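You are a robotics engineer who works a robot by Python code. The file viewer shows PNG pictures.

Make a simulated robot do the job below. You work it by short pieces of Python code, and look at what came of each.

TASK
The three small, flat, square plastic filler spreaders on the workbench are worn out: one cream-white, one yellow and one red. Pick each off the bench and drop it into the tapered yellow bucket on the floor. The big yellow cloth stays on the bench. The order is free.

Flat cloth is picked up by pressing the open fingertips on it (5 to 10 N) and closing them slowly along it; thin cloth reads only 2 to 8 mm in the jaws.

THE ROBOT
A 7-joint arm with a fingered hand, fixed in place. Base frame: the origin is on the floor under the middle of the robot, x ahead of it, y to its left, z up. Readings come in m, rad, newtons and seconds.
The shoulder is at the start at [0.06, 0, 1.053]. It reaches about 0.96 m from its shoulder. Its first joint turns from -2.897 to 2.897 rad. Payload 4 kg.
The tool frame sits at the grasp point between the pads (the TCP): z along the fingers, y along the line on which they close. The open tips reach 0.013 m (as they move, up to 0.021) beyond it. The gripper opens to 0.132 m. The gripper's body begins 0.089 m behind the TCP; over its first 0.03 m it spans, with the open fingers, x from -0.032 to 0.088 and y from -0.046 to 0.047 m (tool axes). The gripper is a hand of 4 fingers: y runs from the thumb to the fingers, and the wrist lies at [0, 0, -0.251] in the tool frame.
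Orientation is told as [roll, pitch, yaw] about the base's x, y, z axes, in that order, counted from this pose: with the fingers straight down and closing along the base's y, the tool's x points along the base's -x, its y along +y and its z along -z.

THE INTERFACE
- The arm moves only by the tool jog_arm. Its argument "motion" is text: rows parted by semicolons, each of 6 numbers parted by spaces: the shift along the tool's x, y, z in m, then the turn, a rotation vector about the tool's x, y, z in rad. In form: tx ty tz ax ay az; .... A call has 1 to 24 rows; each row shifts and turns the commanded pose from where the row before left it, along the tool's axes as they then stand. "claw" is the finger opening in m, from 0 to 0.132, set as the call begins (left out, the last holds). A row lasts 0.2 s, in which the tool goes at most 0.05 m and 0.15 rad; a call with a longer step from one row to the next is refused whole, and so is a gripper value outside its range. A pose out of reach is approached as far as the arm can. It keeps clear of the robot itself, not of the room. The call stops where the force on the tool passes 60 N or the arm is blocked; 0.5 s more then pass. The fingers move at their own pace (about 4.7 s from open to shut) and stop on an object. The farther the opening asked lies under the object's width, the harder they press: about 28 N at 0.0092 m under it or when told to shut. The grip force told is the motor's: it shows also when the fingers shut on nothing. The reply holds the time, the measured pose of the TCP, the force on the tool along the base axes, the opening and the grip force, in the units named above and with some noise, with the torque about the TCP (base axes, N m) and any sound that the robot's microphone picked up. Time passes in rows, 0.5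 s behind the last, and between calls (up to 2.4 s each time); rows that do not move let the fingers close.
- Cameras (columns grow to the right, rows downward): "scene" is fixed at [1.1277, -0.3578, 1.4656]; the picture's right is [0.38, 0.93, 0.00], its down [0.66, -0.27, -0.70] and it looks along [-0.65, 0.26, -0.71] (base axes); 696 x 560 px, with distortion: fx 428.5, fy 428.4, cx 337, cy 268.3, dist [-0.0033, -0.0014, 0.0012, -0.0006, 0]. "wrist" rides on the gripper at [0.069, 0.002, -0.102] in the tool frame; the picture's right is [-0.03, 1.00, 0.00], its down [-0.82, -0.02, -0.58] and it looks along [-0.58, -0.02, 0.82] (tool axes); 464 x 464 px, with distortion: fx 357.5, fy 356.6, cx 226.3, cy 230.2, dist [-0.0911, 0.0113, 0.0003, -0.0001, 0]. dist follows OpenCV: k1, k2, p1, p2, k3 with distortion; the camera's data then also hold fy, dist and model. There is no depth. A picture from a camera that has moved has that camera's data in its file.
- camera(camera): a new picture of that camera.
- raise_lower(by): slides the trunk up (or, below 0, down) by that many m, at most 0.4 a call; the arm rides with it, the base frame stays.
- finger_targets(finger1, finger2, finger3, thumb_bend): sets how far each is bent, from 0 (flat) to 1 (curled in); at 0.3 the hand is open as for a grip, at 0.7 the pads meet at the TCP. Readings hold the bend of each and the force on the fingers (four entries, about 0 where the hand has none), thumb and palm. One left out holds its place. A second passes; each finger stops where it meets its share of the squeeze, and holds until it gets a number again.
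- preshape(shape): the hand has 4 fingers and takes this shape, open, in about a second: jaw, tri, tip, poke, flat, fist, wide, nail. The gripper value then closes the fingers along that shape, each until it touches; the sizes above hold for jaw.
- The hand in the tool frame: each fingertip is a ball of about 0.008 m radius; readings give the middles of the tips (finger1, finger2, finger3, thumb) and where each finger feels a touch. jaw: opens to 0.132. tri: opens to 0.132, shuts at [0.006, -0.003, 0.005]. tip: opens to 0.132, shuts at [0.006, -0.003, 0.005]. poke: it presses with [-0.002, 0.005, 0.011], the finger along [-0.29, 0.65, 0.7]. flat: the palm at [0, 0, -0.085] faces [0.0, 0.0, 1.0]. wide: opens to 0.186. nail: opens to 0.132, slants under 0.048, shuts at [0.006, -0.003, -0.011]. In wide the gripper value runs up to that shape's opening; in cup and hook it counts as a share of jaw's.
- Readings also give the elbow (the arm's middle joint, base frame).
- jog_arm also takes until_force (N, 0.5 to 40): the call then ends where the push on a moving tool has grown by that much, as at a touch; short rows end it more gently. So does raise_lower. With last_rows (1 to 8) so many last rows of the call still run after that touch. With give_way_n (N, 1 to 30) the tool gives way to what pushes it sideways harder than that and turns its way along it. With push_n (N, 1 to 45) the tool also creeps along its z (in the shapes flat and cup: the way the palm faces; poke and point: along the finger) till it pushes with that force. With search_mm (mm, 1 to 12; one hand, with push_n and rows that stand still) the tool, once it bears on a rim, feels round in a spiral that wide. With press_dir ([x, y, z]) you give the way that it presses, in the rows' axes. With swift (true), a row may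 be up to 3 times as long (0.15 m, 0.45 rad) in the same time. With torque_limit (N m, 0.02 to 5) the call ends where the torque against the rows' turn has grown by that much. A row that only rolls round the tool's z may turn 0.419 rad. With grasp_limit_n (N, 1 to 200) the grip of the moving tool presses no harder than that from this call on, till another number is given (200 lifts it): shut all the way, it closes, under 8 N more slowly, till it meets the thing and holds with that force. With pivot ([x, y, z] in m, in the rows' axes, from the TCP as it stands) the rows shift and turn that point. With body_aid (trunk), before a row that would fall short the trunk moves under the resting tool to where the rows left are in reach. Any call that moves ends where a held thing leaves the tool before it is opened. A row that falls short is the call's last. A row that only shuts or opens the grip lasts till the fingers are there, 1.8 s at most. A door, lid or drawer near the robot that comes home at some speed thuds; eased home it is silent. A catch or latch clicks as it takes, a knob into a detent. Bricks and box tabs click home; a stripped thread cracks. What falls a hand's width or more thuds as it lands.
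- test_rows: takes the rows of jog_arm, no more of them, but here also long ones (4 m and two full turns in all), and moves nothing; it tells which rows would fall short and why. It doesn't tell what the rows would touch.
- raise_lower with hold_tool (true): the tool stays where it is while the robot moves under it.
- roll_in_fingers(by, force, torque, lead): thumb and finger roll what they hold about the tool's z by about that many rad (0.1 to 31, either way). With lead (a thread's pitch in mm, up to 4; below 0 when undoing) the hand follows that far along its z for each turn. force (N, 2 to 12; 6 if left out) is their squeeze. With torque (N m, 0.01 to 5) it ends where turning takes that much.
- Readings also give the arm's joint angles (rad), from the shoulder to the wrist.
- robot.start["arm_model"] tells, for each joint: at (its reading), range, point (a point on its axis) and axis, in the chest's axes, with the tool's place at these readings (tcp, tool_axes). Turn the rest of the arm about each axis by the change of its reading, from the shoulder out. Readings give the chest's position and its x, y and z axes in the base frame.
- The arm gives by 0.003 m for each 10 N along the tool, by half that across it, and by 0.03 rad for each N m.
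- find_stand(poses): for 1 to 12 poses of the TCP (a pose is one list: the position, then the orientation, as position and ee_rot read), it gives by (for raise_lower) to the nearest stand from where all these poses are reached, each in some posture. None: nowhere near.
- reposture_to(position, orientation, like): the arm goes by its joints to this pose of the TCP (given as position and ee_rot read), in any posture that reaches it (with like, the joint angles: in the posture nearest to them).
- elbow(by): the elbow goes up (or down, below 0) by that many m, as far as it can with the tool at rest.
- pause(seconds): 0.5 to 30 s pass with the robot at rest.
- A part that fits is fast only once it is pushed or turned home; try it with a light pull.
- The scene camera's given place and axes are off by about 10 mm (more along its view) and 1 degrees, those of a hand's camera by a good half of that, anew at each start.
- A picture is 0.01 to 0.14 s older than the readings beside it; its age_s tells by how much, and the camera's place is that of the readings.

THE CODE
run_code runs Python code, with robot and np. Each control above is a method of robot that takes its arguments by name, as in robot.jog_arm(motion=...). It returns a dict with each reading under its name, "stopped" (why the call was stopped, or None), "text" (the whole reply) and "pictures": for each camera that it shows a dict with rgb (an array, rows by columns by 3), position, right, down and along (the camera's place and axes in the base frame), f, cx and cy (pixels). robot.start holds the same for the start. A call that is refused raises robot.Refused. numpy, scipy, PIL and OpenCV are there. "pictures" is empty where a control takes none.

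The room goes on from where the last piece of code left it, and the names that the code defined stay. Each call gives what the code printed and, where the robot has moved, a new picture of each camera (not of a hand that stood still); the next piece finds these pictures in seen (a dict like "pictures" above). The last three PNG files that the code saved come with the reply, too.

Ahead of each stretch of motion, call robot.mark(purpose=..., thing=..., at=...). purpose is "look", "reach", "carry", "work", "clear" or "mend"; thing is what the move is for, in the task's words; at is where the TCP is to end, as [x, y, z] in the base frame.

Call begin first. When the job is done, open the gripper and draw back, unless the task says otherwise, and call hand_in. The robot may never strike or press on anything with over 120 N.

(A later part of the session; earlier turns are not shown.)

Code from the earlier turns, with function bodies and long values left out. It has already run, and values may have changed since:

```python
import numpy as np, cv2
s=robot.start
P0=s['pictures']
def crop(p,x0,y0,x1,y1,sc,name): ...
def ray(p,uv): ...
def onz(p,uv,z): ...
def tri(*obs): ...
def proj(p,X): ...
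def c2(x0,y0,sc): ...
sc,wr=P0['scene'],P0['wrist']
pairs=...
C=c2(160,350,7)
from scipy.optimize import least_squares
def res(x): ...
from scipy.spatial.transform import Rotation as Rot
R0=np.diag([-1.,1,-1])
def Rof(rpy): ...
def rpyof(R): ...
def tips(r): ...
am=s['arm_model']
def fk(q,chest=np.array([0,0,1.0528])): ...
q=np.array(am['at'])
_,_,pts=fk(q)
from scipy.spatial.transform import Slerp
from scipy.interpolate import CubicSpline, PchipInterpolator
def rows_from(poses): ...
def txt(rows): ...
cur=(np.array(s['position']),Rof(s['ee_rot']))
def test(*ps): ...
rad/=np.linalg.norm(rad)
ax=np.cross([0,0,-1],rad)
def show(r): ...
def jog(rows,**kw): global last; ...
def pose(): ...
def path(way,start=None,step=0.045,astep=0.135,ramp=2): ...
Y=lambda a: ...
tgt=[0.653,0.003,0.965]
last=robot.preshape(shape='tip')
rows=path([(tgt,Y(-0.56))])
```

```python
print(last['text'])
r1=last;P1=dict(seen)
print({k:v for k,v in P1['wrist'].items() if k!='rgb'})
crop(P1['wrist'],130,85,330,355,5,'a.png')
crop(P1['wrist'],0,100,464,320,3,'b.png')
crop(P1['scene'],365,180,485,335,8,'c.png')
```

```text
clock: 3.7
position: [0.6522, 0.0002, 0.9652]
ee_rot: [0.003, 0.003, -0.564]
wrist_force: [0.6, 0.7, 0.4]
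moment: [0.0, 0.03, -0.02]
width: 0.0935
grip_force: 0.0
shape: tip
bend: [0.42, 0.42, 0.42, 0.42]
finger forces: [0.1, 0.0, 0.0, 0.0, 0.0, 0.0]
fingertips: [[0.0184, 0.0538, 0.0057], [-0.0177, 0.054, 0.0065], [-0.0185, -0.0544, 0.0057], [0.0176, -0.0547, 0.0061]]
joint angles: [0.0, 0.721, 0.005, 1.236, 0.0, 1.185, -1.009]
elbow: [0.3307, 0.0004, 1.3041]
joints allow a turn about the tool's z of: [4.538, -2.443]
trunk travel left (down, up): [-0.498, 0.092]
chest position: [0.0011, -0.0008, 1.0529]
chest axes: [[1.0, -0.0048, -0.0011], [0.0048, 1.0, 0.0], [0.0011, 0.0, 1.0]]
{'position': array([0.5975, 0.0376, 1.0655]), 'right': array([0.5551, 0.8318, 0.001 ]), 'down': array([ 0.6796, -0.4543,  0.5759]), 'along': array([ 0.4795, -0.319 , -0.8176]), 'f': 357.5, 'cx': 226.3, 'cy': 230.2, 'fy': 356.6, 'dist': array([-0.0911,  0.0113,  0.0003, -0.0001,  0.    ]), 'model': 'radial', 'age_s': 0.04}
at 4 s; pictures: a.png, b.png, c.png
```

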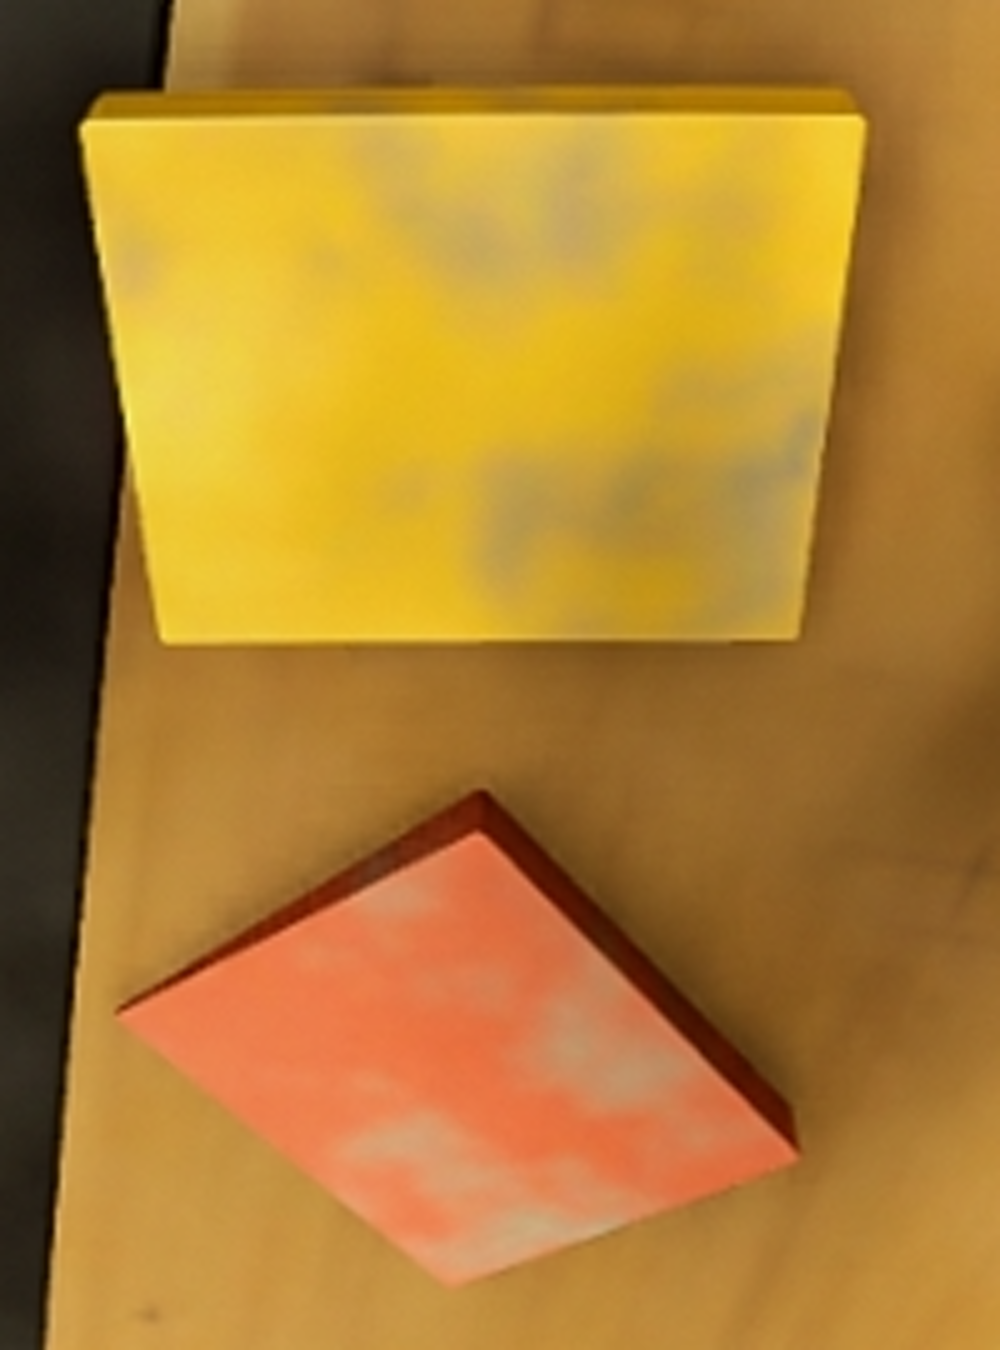

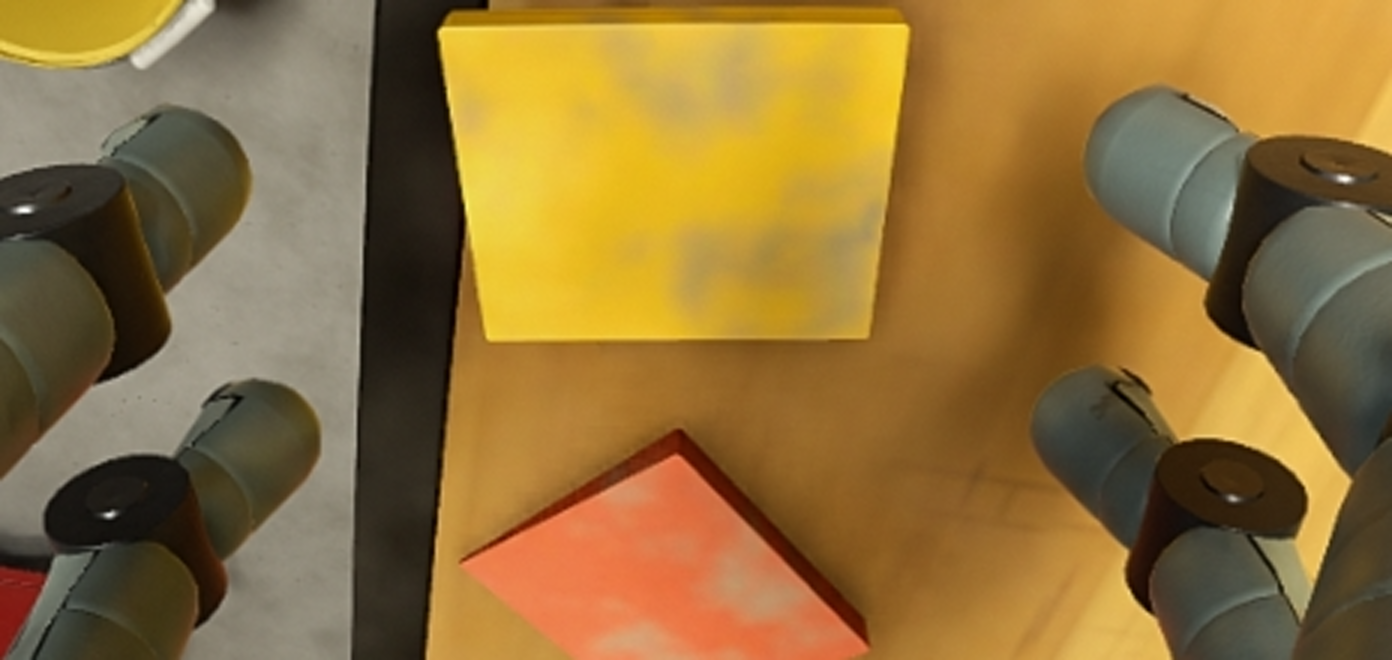

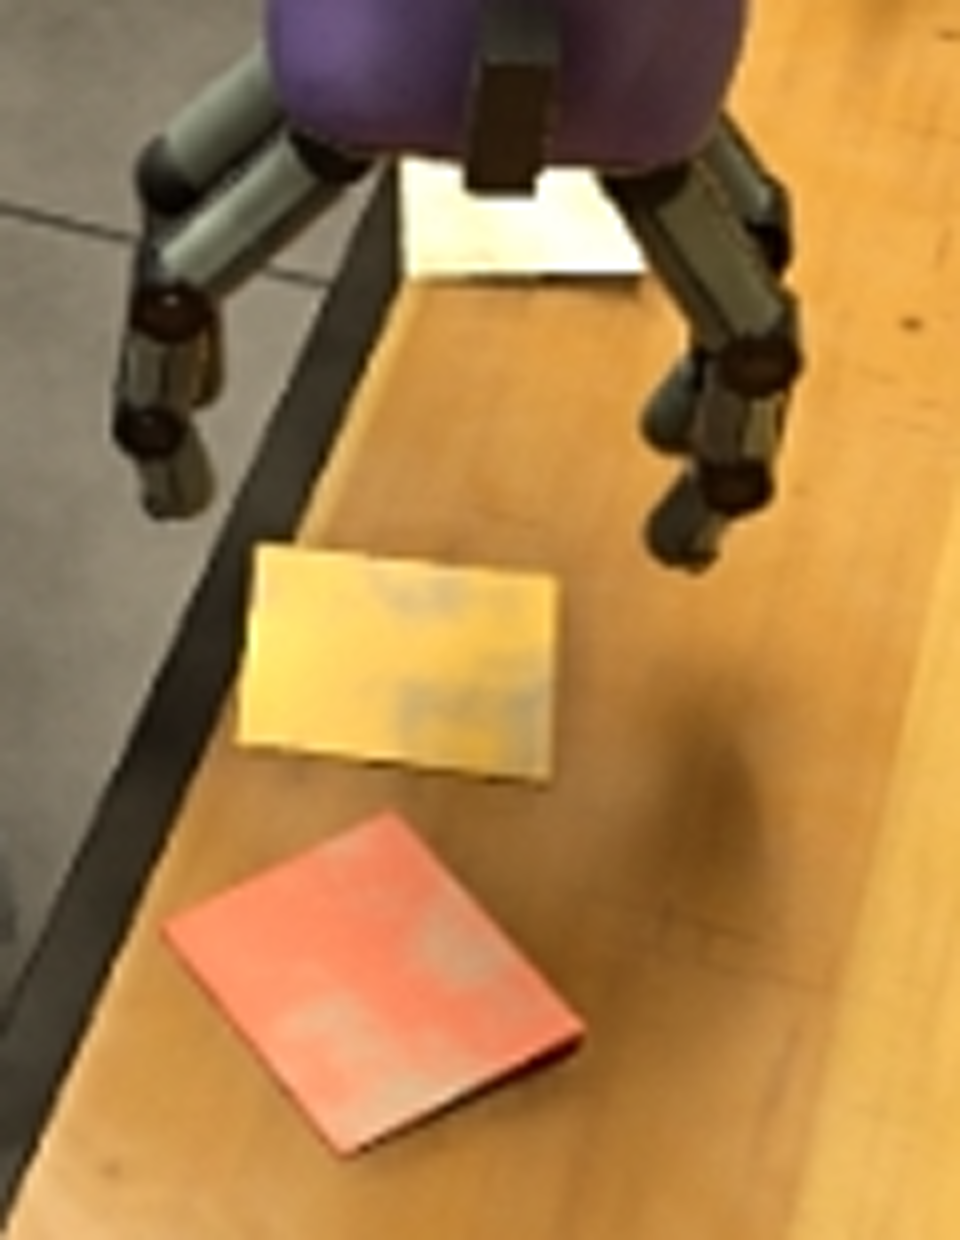

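```python
W1=c2(130,85,5);F1=c2(0,100,3);F0=c2(0,110,3);S1=c2(365,180,8);S0=c2(230,70,6)
w1=P1['wrist']
def corr(p,x):
    M=np.c_[p['right'],p['down'],p['along']];U,_,V=np.linalg.svd(M);M=U@V
    q=dict(p);q['position']=np.array(p['position'])+M@x[:3];M=M@Rot.from_rotvec(x[3:6]).as_matrix()
    q['right'],q['down'],q['along']=M.T;return q
OBS=[]
for k,(a,b) in pairs.items(): OBS+=[(k,'s',sc,a,.5),(k,'w',wr,b,.7)]
for k,q in {'y_thick_e':(79,122),'y_thick_in':(867,115),'y_thin_in':(799,639),'y_thin_e':(162,644),'r_thin_near':(114,1017),'r_thick_near':(480,829),'r_thick_far':(802,1157),'r_thin_far':(451,1289)}.items(): OBS.append((k,'w',w1,W1(*q),.7))
OBS+=[('y_thick_in','s',sc,S1(558,576),.5),('handle','s',sc,C(550,733),.7),('handle','w',wr,(115,63),1),('handle','w',w1,(57,110),1),
('knot','s',sc,S1(110,1168),.7),('knot','w',w1,W1(150,1313),.8)]
KN=[]
for X,q in zip(tips(r1),[(1158,158),(1090,425),(262,437),(180,175)]):KN.append((X,'w',w1,F1(*q),2))
for X,q in zip(tips(s),[(1330,130),(1243,398),(113,413),(10,162)]):KN.append((X,'w',wr,F0(*q),2.5))
for X,q in zip(tips(r1)[:3],[(675,420),(682,535),(177,485)]):KN.append((X,'s',sc,S1(*q),.8))
for X,q in zip(tips(s),[(655,418),(707,478),(222,592),(185,528)]):KN.append((X,'s',sc,S0(*q),1.2))
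def BA():
    global XS,XW,PT
    names=sorted({o[0] for o in OBS});x0=np.r_[np.zeros(12),np.concatenate([tri(*[(o[2],o[3]) for o in OBS if o[0]==n])[0] for n in names])]
    def res(x):
        c={'s':x[:6],'w':x[6:12]};pt=dict(zip(names,x[12:].reshape(-1,3)))
        r=[(proj(corr(p,c[t]),pt[n])[0]-uv)/sg for n,t,p,uv,sg in OBS]+[(proj(corr(p,c[t]),X)[0]-uv)/sg for X,t,p,uv,sg in KN]
        return np.r_[np.concatenate(r),x[:3]/.01,x[3:6]/.017,x[6:9]/.005,x[9:12]/.01]
    r=least_squares(res,x0,x_scale=.01);XS,XW=r.x[:6],r.x[6:12];PT=dict(zip(names,r.x[12:].reshape(-1,3)))
    print('rms',r.fun.std(),'max',np.abs(r.fun).max(),XS,XW)
    for n in names:print(n,PT[n])
BA()
p,R=pose()
for n in PT:
    if n[0]=='y':print(n,'tool',R.T@(PT[n]-p))
wc1=corr(w1,XW)
for nm,b in[('y_thick_e',(100,92)),('y_thick_in',(848,88)),('r_thick_near',(482,787)),('r_thick_far',(792,1108)),('r_thin_near',(117,1008))]:
    r=least_squares(lambda h:proj(wc1,PT[nm]-[0,0,h[0]])[0]-W1(*b),[0.008]); print(nm,r.x,PT[nm][2]-r.x,r.fun)
print('edge in tool',[R.T@(onz(wc1,F1(*q),0.903)-p) for q in[(376,0),(360,330),(352,650)]])
```

```text
rms 0.6145882771763559 max 2.419148557758615 [-0.0033 -0.0014  0.0043 -0.007   0.0149  0.0154] [ 0.0004  0.0027 -0.0018 -0.0038  0.0054 -0.0076]
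handle [ 0.5815 -0.4276  0.2374]
knot [ 0.7626 -0.1307  0.9006]
r_thick_far [ 0.7757 -0.0276  0.909 ]
r_thick_near [ 0.7052 -0.0327  0.909 ]
r_thin_far [ 0.7798 -0.0869  0.9029]
r_thin_near [ 0.7102 -0.0925  0.902 ]
y_thick_e [ 0.6181 -0.0184  0.9089]
y_thick_in [0.6559 0.0408 0.9098]
y_thin_e [ 0.6685 -0.0506  0.9025]
y_thin_in [0.7065 0.0086 0.9025]
y_thick_e tool [ 0.0187 -0.0341  0.0562]
y_thick_in tool [0.0184 0.0361 0.0556]
y_thin_e tool [-0.0411 -0.0345  0.0625]
y_thin_in tool [-0.0416  0.0359  0.0627]
y_thick_e [0.0099] [0.8991] [-0.3474 -0.2251]
y_thick_in [0.009] [0.9007] [ 0.3351 -0.2105]
r_thick_near [0.0079] [0.9011] [-0.5296 -0.0007]
r_thick_far [0.0088] [0.9002] [ 0.0281 -0.0052]
r_thin_near [0.0016] [0.9004] [0.2343 0.0538]
edge in tool [array([ 0.0215, -0.0443,  0.0621]), array([-0.0379, -0.0575,  0.0619]), array([-0.1252, -0.0763,  0.0616])]
at 4 s; pictures: none, as the robot has not moved
```

```python
def grasp_pose(k1,k2,n1,n2,yaw_hint,off=0.0265):
    k1,k2,n1,n2=[np.array(v)[:2] for v in(k1,k2,n1,n2)]
    l=(k2-k1)+(n2-n1);l/=np.linalg.norm(l);d=(n1+n2-k1-k2);d/=np.linalg.norm(d)
    yaw=np.arctan2(l[1],l[0])-np.pi/2;yaw+=np.pi*np.round((yaw_hint-yaw)/np.pi)
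    return (k1+k2)/2+off*d,yaw
g,yaw=grasp_pose(PT['y_thick_e'],PT['y_thick_in'],PT['y_thin_e'],PT['y_thin_in'],-0.56);print(g,yaw)
robot.mark(purpose='reach',thing='yellow filler spreader',at=[g[0],g[1],0.914])
def descend(g,yaw,zend=0.908):
    p,R=pose();n=int(np.ceil((p[2]-zend)/0.0045));sl=Slerp([0,1],Rot.from_matrix([R,Y(yaw)]));ps=[(p,R)]
    for z in np.linspace(p[2],zend,n+1)[1:]:
        a=min(1,(p[2]-z)/(p[2]-0.927));a=a*(2-a)
        ps.append((np.r_[p[:2]+a*(g-p[:2]),z],sl(a).as_matrix()))
    return jog(rows_from(ps),claw=0.081,until_force=2.5)
show(descend(g,yaw))
```

```text
[ 0.6593 -0.0031] -0.5695720627451468
clock 6.7
stopped stopped in row 12: the force on the tool changed by as much as was asked; the commanded pose now lies on the row's line, as far along as the tool got
position [0.6603, -0.003, 0.9185]
ee_rot [-0.005, 0.001, -0.57]
wrist_force [-0.4, -0.6, 0.6]
width 0.0807
grip_force 0.0
finger forces [1.1, 0.0, 0.1, 0.1, 0.1, 0.0]
fingertips [[0.0179, 0.0482, 0.0049], [-0.0178, 0.0476, 0.006], [-0.0185, -0.048, 0.0052], [0.0184, -0.048, 0.0067]]
joint angles [0.003, 0.792, 0.002, 1.248, -0.005, 1.105, -1.0]
  > touch: [[0.0226, 0.0499, 0.0141], -, -, -]
  > joints allow a turn about the tool's z of: [4.538, -2.443]
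  > stopped in row 12: the force on the tool changed by as much as was asked; the commanded pose now lies on the row's line, as far along as the tool got
at 7 s; pictures: scene, wrist
```

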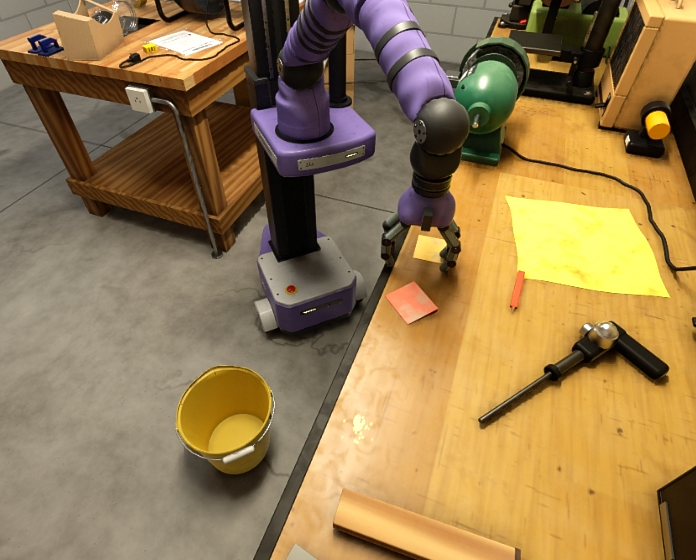

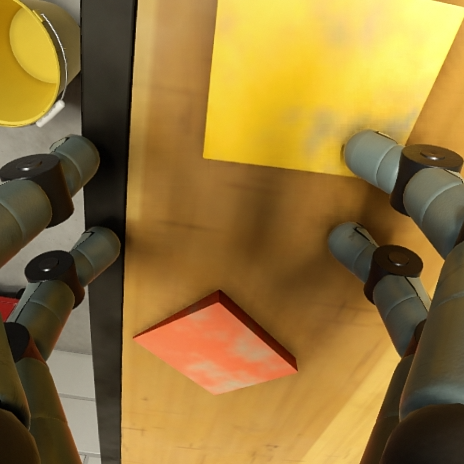

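```python
r2=last;P2=dict(seen)
print(last['text'])
crop(P2['wrist'],180,0,464,280,4,'a.png')
crop(P2['scene'],365,180,485,335,8,'c.png')
crop(P2['wrist'],110,260,320,410,5,'b.png')
w2=corr(P2['wrist'],XW)
print({k:proj(w2,PT[k])[0] for k in PT})
```

```text
clock: 6.7
position: [0.6603, -0.003, 0.9185]
ee_rot: [-0.005, 0.001, -0.57]
wrist_force: [-0.4, -0.6, 0.6]
moment: [0.07, 0.0, 0.01]
width: 0.0807
grip_force: 0.0
shape: tip
bend: [0.46, 0.46, 0.46, 0.46]
finger forces: [1.1, 0.0, 0.1, 0.1, 0.1, 0.0]
fingertips: [[0.0179, 0.0482, 0.0049], [-0.0178, 0.0476, 0.006], [-0.0185, -0.048, 0.0052], [0.0184, -0.048, 0.0067]]
touch: [[0.0226, 0.0499, 0.0141], -, -, -]
joint angles: [0.003, 0.792, 0.002, 1.248, -0.005, 1.105, -1.0]
elbow: [0.3489, -0.0021, 1.2864]
joints allow a turn about the tool's z of: [4.538, -2.443]
trunk travel left (down, up): [-0.498, 0.092]
chest position: [-0.0005, -0.0001, 1.0529]
chest axes: [[1.0, 0.0, -0.0002], [0.0, 1.0, 0.0], [0.0002, 0.0, 1.0]]
stopped in row 12: the force on the tool changed by as much as was asked; the commanded pose now lies on the row's line, as far along as the tool got
{'handle': array([ 50.9493, 113.1179]), 'knot': array([148.7233, 398.3925]), 'r_thick_far': array([301.5624, 371.1663]), 'r_thick_near': array([223.6631, 302.2506]), 'r_thin_far': array([218.2455, 394.9114]), 'r_thin_near': array([137.3837, 339.2361]), 'y_thick_e': array([113.7732, 132.5624]), 'y_thick_in': array([326.4851, 130.0747]), 'y_thin_e': array([143.8412, 258.1958]), 'y_thin_in': array([303.8248, 256.9875])}
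at 7 s; pictures: a.png, c.png, b.png
```

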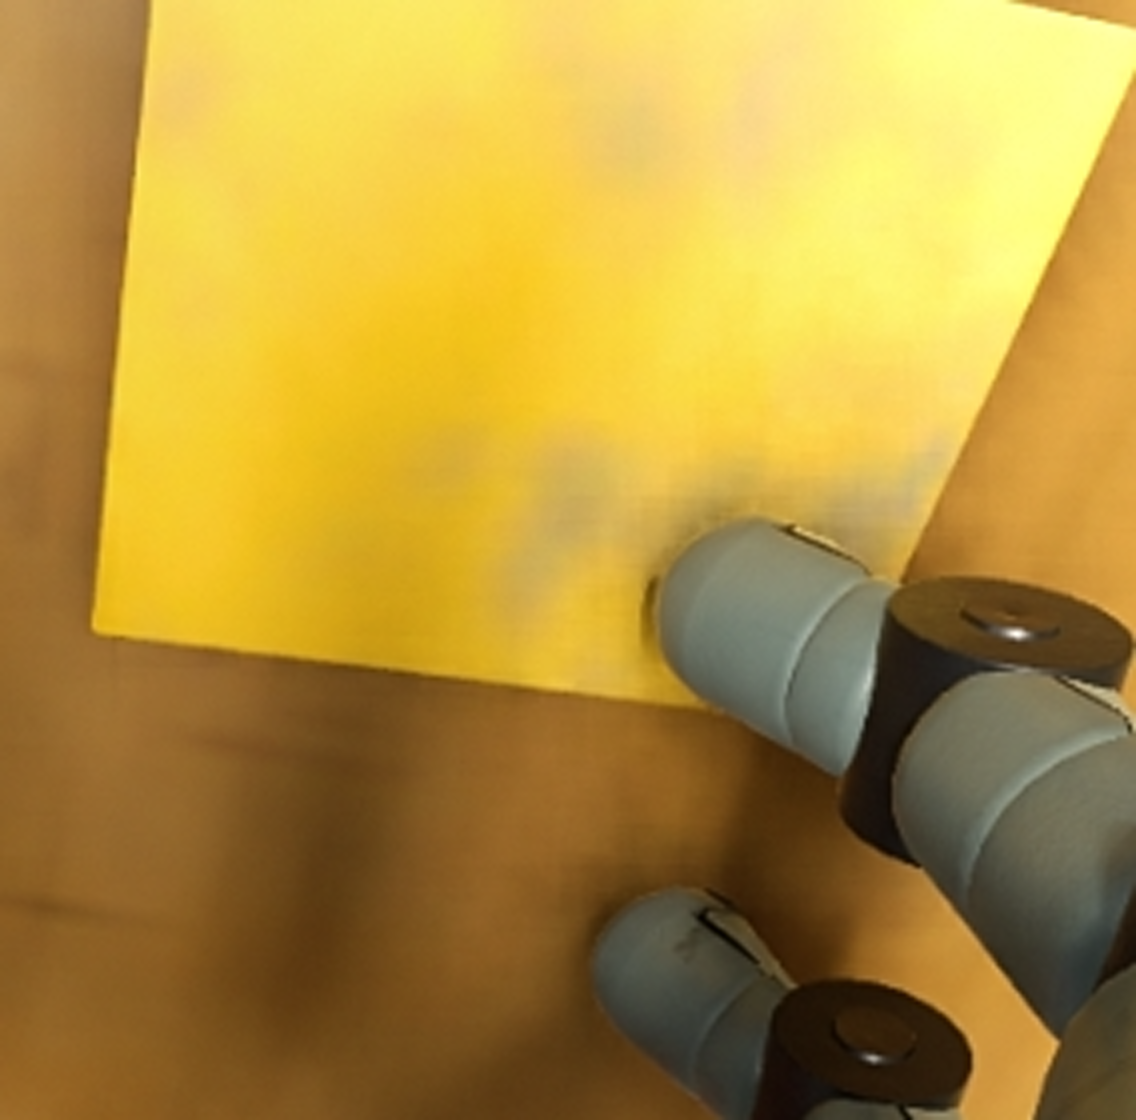

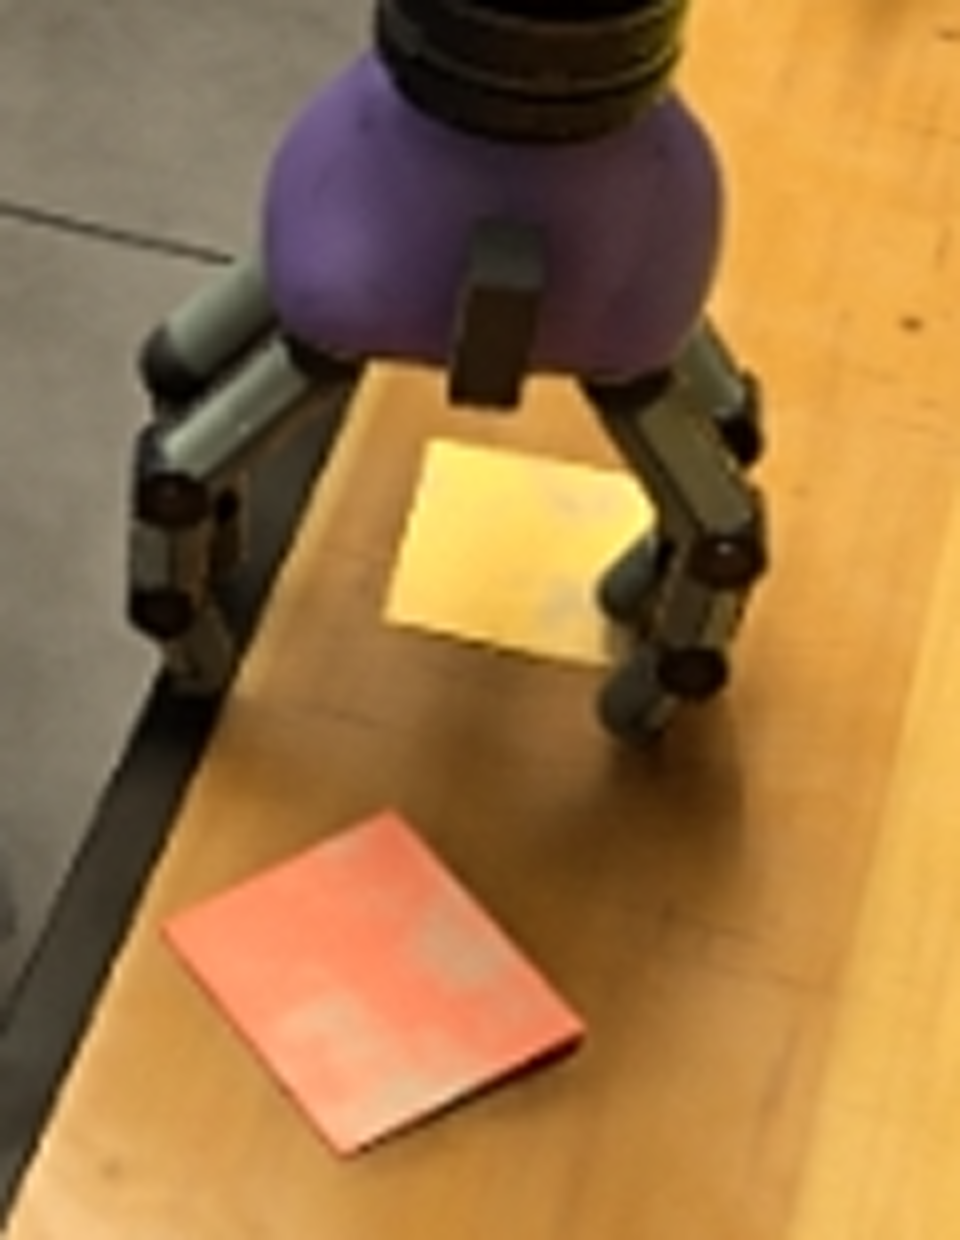

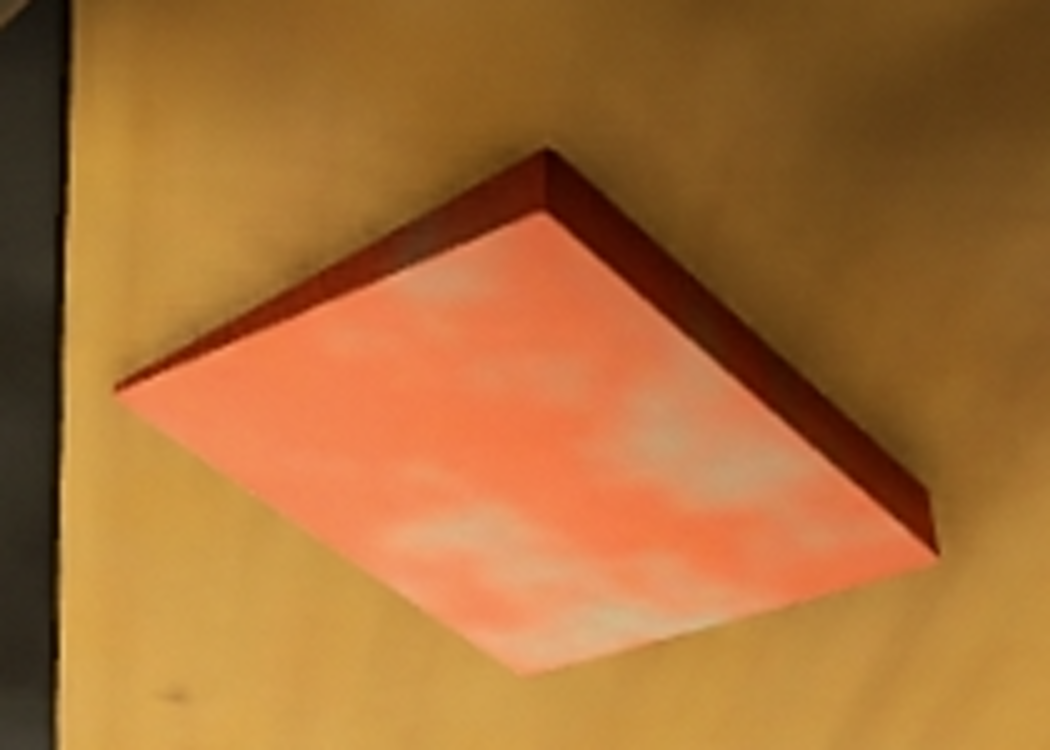

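```python
A2=c2(180,0,4);B2=c2(110,260,5)
scc=corr(sc,XS)
def model(x,L=0.0703,D=0.060):
    # x: thick-edge middle (x,y), direction thick->thin
    d=np.array([np.cos(x[2]),np.sin(x[2]),0]);l=np.array([-d[1],d[0],0]);m=np.array([x[0],x[1],0])
    return np.array([m-l*L/2+[0,0,.909],m+l*L/2+[0,0,.909],m-l*L/2+d*D+[0,0,.9025],m+l*L/2+d*D+[0,0,.9025]])
p,R=pose()
print('cam in tool',R.T@(P2['wrist']['position']-p),R.T@P2['wrist']['along'],Rof(r1['ee_rot']).T@(w1['position']-r1['position']),Rof(r1['ee_rot']).T@w1['along'])
print('wrist: thin_e',onz(w2,A2(92,631),.9025),'thin edge pt',onz(w2,A2(715,711),.9025),'thick_in',onz(w2,A2(1152,33),.909))
print('scene: thin_e',onz(scc,S1(384,619),.9025),'thick_e',onz(scc,S1(431,437),.909),'thin edge pt',onz(scc,S1(605,664),.9025))
for k,q in {'r_thin_near':(113,394),'r_thick_near':(543,208),'r_thick_far':(941,559),'r_thin_far':(525,677)}.items():print(k,onz(w2,B2(*q),PT[k][2])-PT[k])
for i in range(4):
    c=robot.camera(camera='wrist');pp=c['pictures']['wrist'];print(pp['position'],pp['along'],c.get('position'),c.get('clock'))
print(P2['wrist']['position'],P2['wrist']['along'])
print(fk(last['joint angles'])[0],rpyof(fk(last['joint angles'])[1]),fk(r1['joint angles'])[0],rpyof(fk(r1['joint angles'])[1]))
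```

```text
cam in tool [ 0.0693  0.002  -0.1012] [-0.5783 -0.0149  0.8157] [ 0.0665  0.0027 -0.1001] [-0.5782 -0.0157  0.8158]
wrist: thin_e [ 0.644  -0.001   0.9025] thin edge pt [0.6827 0.0435 0.9025] thick_in [0.6446 0.0916 0.909 ]
scene: thin_e [0.6462 0.0006 0.9025] thick_e [0.6004 0.0398 0.909 ] thin edge pt [0.6796 0.0401 0.9025]
r_thin_near [-0.0021 -0.0019  0.    ]
r_thick_near [-0.0019 -0.0017  0.    ]
r_thick_far [-0.001  -0.0018  0.    ]
r_thin_far [-0.0012 -0.002   0.    ]
[0.6034 0.0365 1.0198] [ 0.4759 -0.3276 -0.8162] None None
[0.6034 0.0365 1.0198] [ 0.4759 -0.3276 -0.8162] None None
[0.6034 0.0365 1.0198] [ 0.4759 -0.3276 -0.8162] None None
[0.6034 0.0365 1.0198] [ 0.4759 -0.3276 -0.8162] None None
[0.6034 0.0365 1.0198] [ 0.4759 -0.3276 -0.8162]
[ 0.6601 -0.002   0.9187] [-0.0044  0.0011 -0.5702] [0.6521 0.0024 0.9649] [ 0.0025  0.002  -0.5581]
at 7 s; pictures: none, as the robot has not moved
```

```python
g=np.array([0.6420,0.0480]);yaw=-0.709
robot.mark(purpose='mend',thing='yellow filler spreader',at=[g[0],g[1],0.929])
p,R=pose()
rows=path([(p+[0,0,0.012],R),(np.r_[(p[:2]+g)/2,0.938],Y(-0.64)),(np.r_[g,0.929],Y(yaw))],step=0.02,astep=0.08,ramp=1);print(len(rows))
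show(jog(rows,claw=0.086))
```

```text
5
clock 8.7
stopped None
position [0.643, 0.0504, 0.9304]
ee_rot [0.003, -0.007, -0.704]
wrist_force [0.1, 0.3, 0.7]
width 0.0857
grip_force 0.0
finger forces [0.1, 0.0, 0.0, 0.0, 0.1, 0.0]
fingertips [[0.0183, 0.0509, 0.005], [-0.0181, 0.0504, 0.0059], [-0.0179, -0.0508, 0.0045], [0.0177, -0.0503, 0.0065]]
joint angles [-0.098, 0.73, -0.019, 1.332, 0.012, 1.073, -0.789]
  > joints allow a turn about the tool's z of: [4.363, -2.793]
at 9 s; pictures: scene, wrist
```

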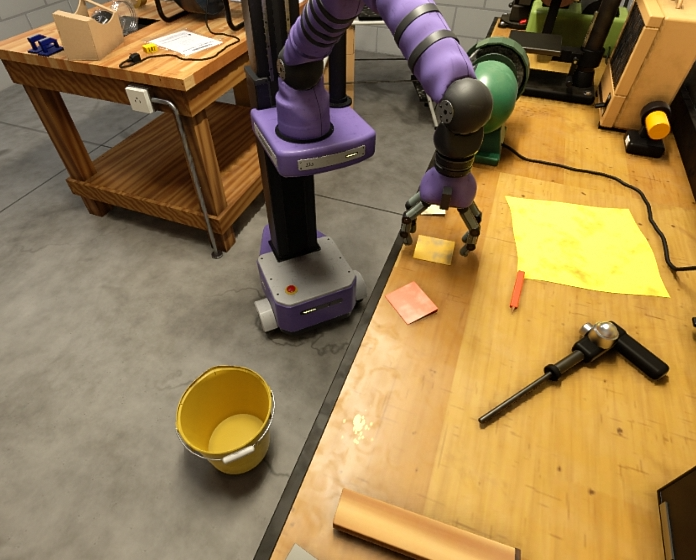

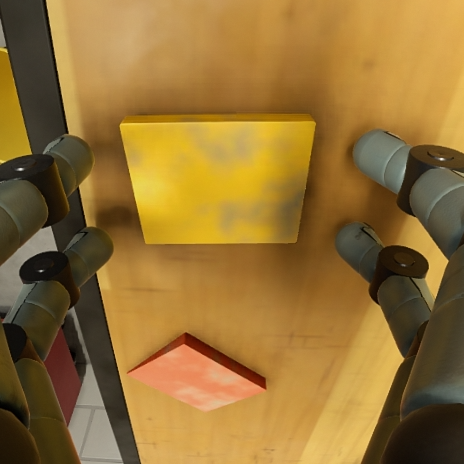

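```python
r3=last;P3=dict(seen)
# fixed mount of the hand camera (mean over the views)
ms=[]
for r,pp in[(s,wr),(r1,w1),(r2,P2['wrist']),(r3,P3['wrist'])]:
    R=Rof(r['ee_rot']);ms.append([R.T@(pp['position']-r['position']),R.T@pp['right'],R.T@pp['down'],R.T@pp['along']])
print(np.array(ms)[:,0]);MT=np.mean(ms,0)
def wcam():
    p,R=pose();q=dict(wr);q['position']=p+R@MT[0];q['right'],q['down'],q['along']=MT[1:]@R.T
    return corr(q,XW)
def measure(px):
    w=wcam();p,R=pose();X=[onz(w,q,z) for q,z in zip(px,[.909,.909,.9025,.9025])]
    print('tool',np.array([R.T@(x-p) for x in X]))
    return grasp_pose(*X,last['ee_rot'][2])
g,yaw=measure([(119.5,123.5),(316,121),(144.5,243.5),(297,242.5)]);print(g,yaw)
assert np.linalg.norm(g-pose()[0][:2])<0.006
robot.mark(purpose='reach',thing='yellow filler spreader',at=[g[0],g[1],0.915])
def descend(g,yaw,zend=0.909,**kw):
    p,R=pose();n=int(np.ceil((p[2]-zend)/0.004));sl=Slerp([0,1],Rot.from_matrix([R,Y(yaw)]));ps=[(p,R)]
    for z in np.linspace(p[2],zend,n+1)[1:]:
        a=min(1,(p[2]-z)/(p[2]-0.922));a=a*(2-a)
        ps.append((np.r_[p[:2]+a*(g-p[:2]),z],sl(a).as_matrix()))
    return jog(rows_from(ps),until_force=2.5,**kw)
show(descend(g,yaw))
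```

```text
[[ 0.0676  0.0008 -0.1005]
 [ 0.0665  0.0027 -0.1001]
 [ 0.0693  0.002  -0.1012]
 [ 0.0663  0.0006 -0.1008]]
tool [[ 0.025  -0.0371  0.0211]
 [ 0.0246  0.0332  0.0213]
 [-0.0347 -0.038   0.028 ]
 [-0.0354  0.0332  0.0282]]
[0.6431 0.0476] -0.7113731056048206
clock 10.4
stopped stopped in row 6: the force on the tool changed by as much as was asked; the commanded pose now lies on the row's line, as far along as the tool got
position [0.6434, 0.0473, 0.9138]
ee_rot [0.004, 0.002, -0.714]
wrist_force [0.2, 0.1, 1.6]
width 0.0858
grip_force 0.0
finger forces [0.0, 1.0, 0.1, 0.1, 0.1, 0.1]
fingertips [[0.0183, 0.0509, 0.005], [-0.0181, 0.0504, 0.0059], [-0.0179, -0.0508, 0.0045], [0.0177, -0.0503, 0.0065]]
joint angles [-0.091, 0.75, -0.017, 1.342, 0.017, 1.049, -0.787]
  > touch: [-, [-0.019, 0.0534, 0.0142], -, -]
  > joints allow a turn about the tool's z of: [4.363, -2.793]
  > stopped in row 6: the force on the tool changed by as much as was asked; the commanded pose now lies on the row's line, as far along as the tool got
at 10 s; pictures: scene, wrist
```

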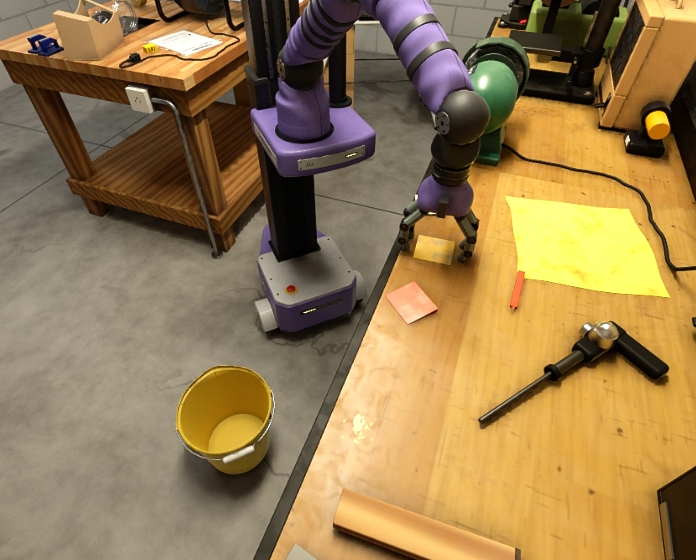

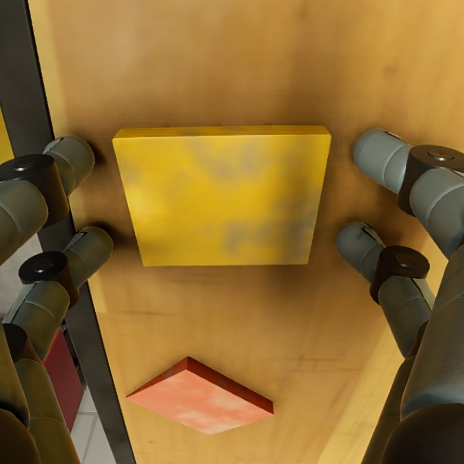

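```python
robot.mark(purpose='reach',thing='yellow filler spreader',at=list(last['position']))
show(jog([np.zeros(6)]*6,claw=0.055,grasp_limit_n=12,push_n=3))
```

```text
clock 12.8
stopped None
position [0.6434, 0.0463, 0.9171]
ee_rot [0.002, 0.002, -0.714]
wrist_force [-0.5, -0.2, 4.8]
width 0.0589
grip_force 11.3
finger forces [9.4, 8.4, 9.5, 0.0, 9.1, 0.1]
fingertips [[0.0177, 0.0394, 0.005], [-0.0172, 0.0356, 0.0049], [-0.018, -0.0352, 0.0052], [0.0176, -0.0383, 0.0048]]
joint angles [-0.091, 0.75, -0.019, 1.335, 0.016, 1.058, -0.789]
  > mean force: [-0.06, 0.49, 4.15]
  > touch: [[0.0184, 0.0348, 0.0086], [-0.0174, 0.0344, 0.0139], [-0.0185, -0.0348, 0.0146], [0.0188, -0.0352, 0.0093]]
  > joints allow a turn about the tool's z of: [4.363, -2.793]
at 13 s; pictures: scene, wrist
```

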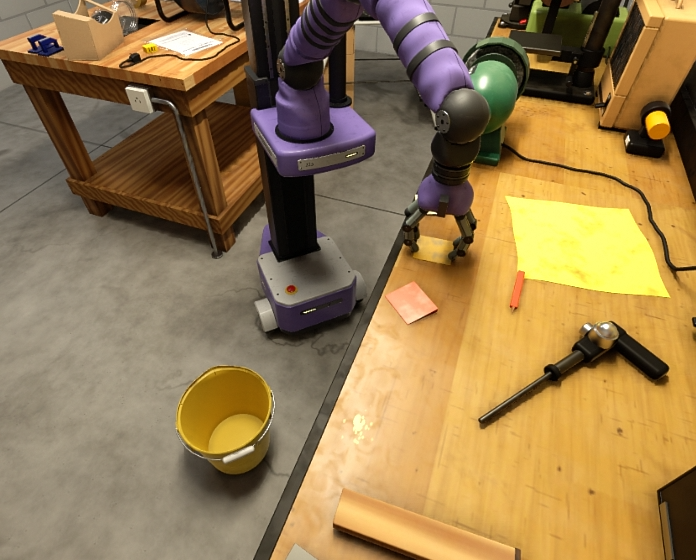

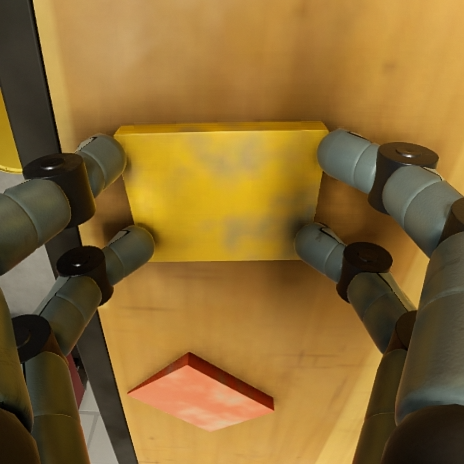

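```python
p,R=pose()
robot.mark(purpose='carry',thing='yellow filler spreader',at=[p[0],p[1],p[2]+0.04])
show(jog([np.r_[R.T@[0,0,d],0,0,0] for d in(0.004,0.008,0.012,0.016)]))
```

```text
clock 14.3
stopped stopped in row 4: the held thing left the tool; the commanded pose is now the measured one
position [0.6404, 0.0473, 0.957]
ee_rot [0.004, 0.002, -0.714]
wrist_force [0.6, -0.1, -0.7]
width 0.0558
grip_force 0.1
finger forces [0.1, 0.1, 0.1, 0.1, 0.0, 0.1]
fingertips [[0.0183, 0.0359, 0.0051], [-0.018, 0.036, 0.0051], [-0.018, -0.0352, 0.0052], [0.0179, -0.036, 0.0049]]
joint angles [-0.091, 0.703, -0.016, 1.299, 0.014, 1.141, -0.785]
  > joints allow a turn about the tool's z of: [4.363, -2.793]
  > stopped in row 4: the held thing left the tool; the commanded pose is now the measured one
at 14 s; pictures: scene, wrist
```

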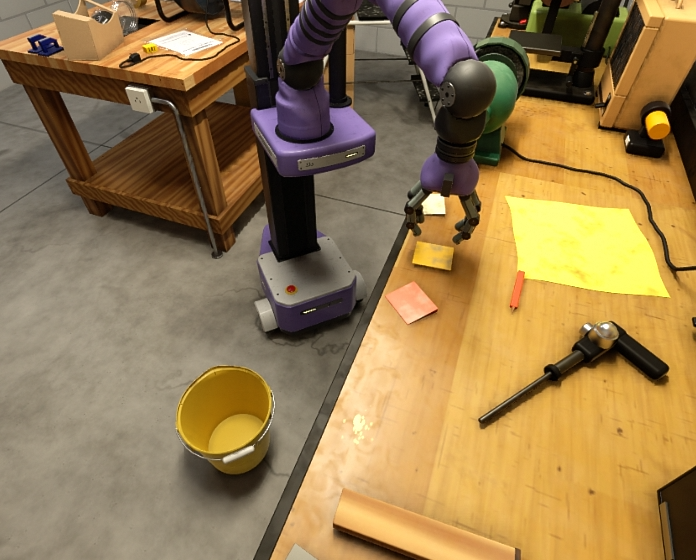

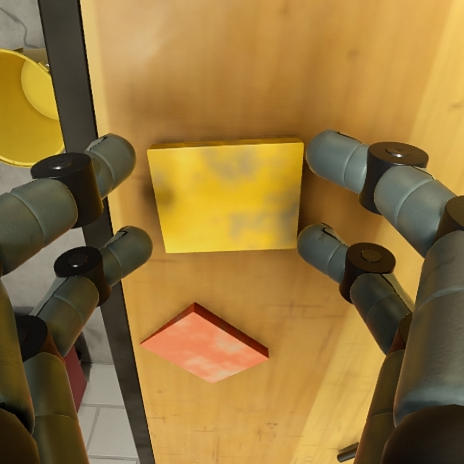

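```python
r4=last;P4=dict(seen)
crop(P4['wrist'],130,120,330,270,6,'a.png')
crop(P4['scene'],390,180,490,280,10,'c.png')
```

```text
at 14 s; pictures: a.png, c.png
```

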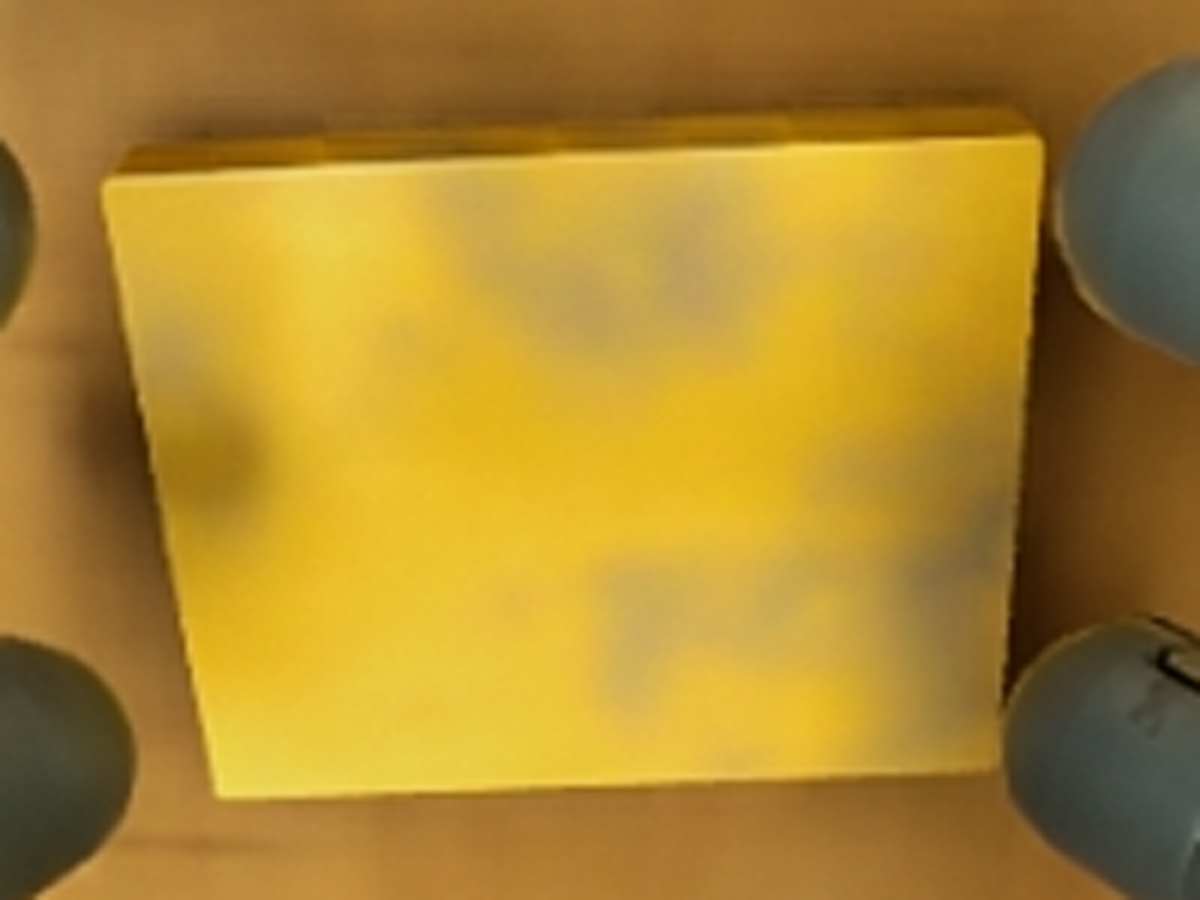

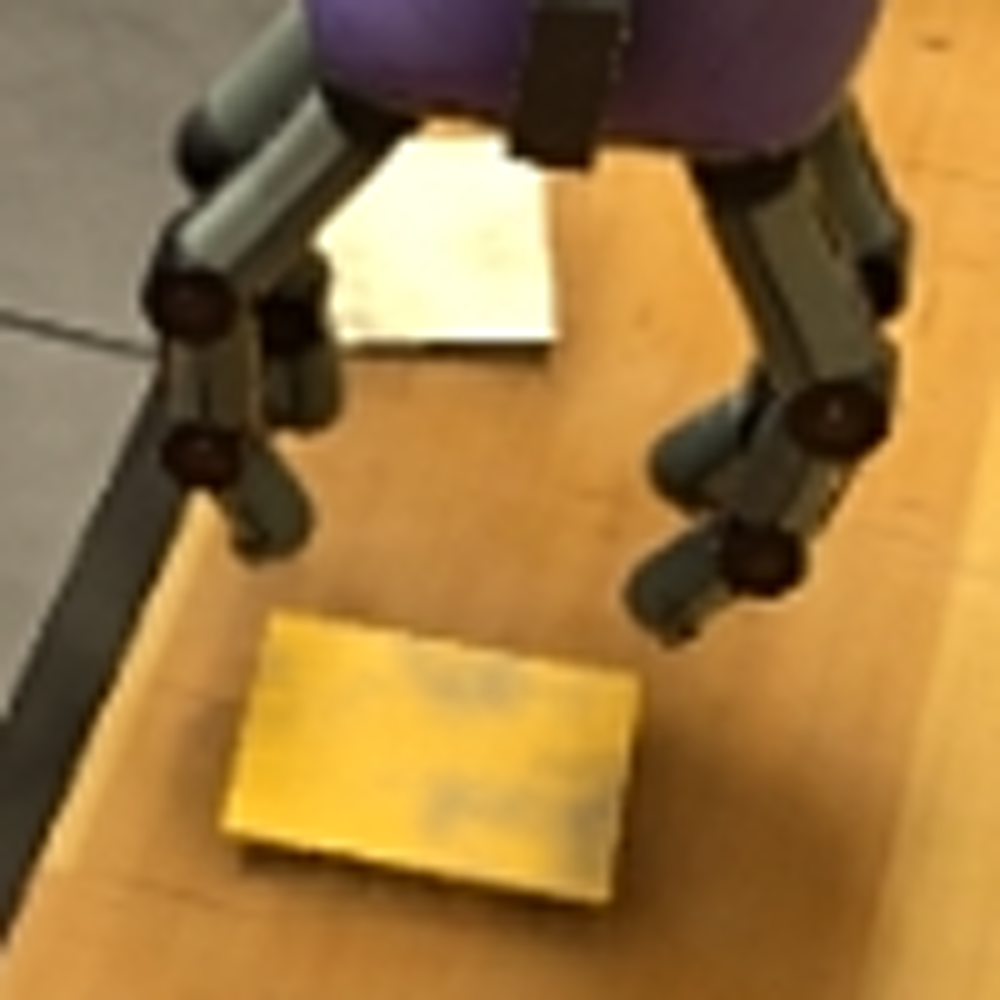

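```python
def look():
    return {c:robot.camera(camera=c)['pictures'][c] for c in('scene','wrist')}
P4=look()
crop(P4['wrist'],130,120,330,270,6,'a.png')
crop(P4['scene'],390,180,490,280,10,'c.png')
```

```text
at 14 s; pictures: a.png, c.png
```

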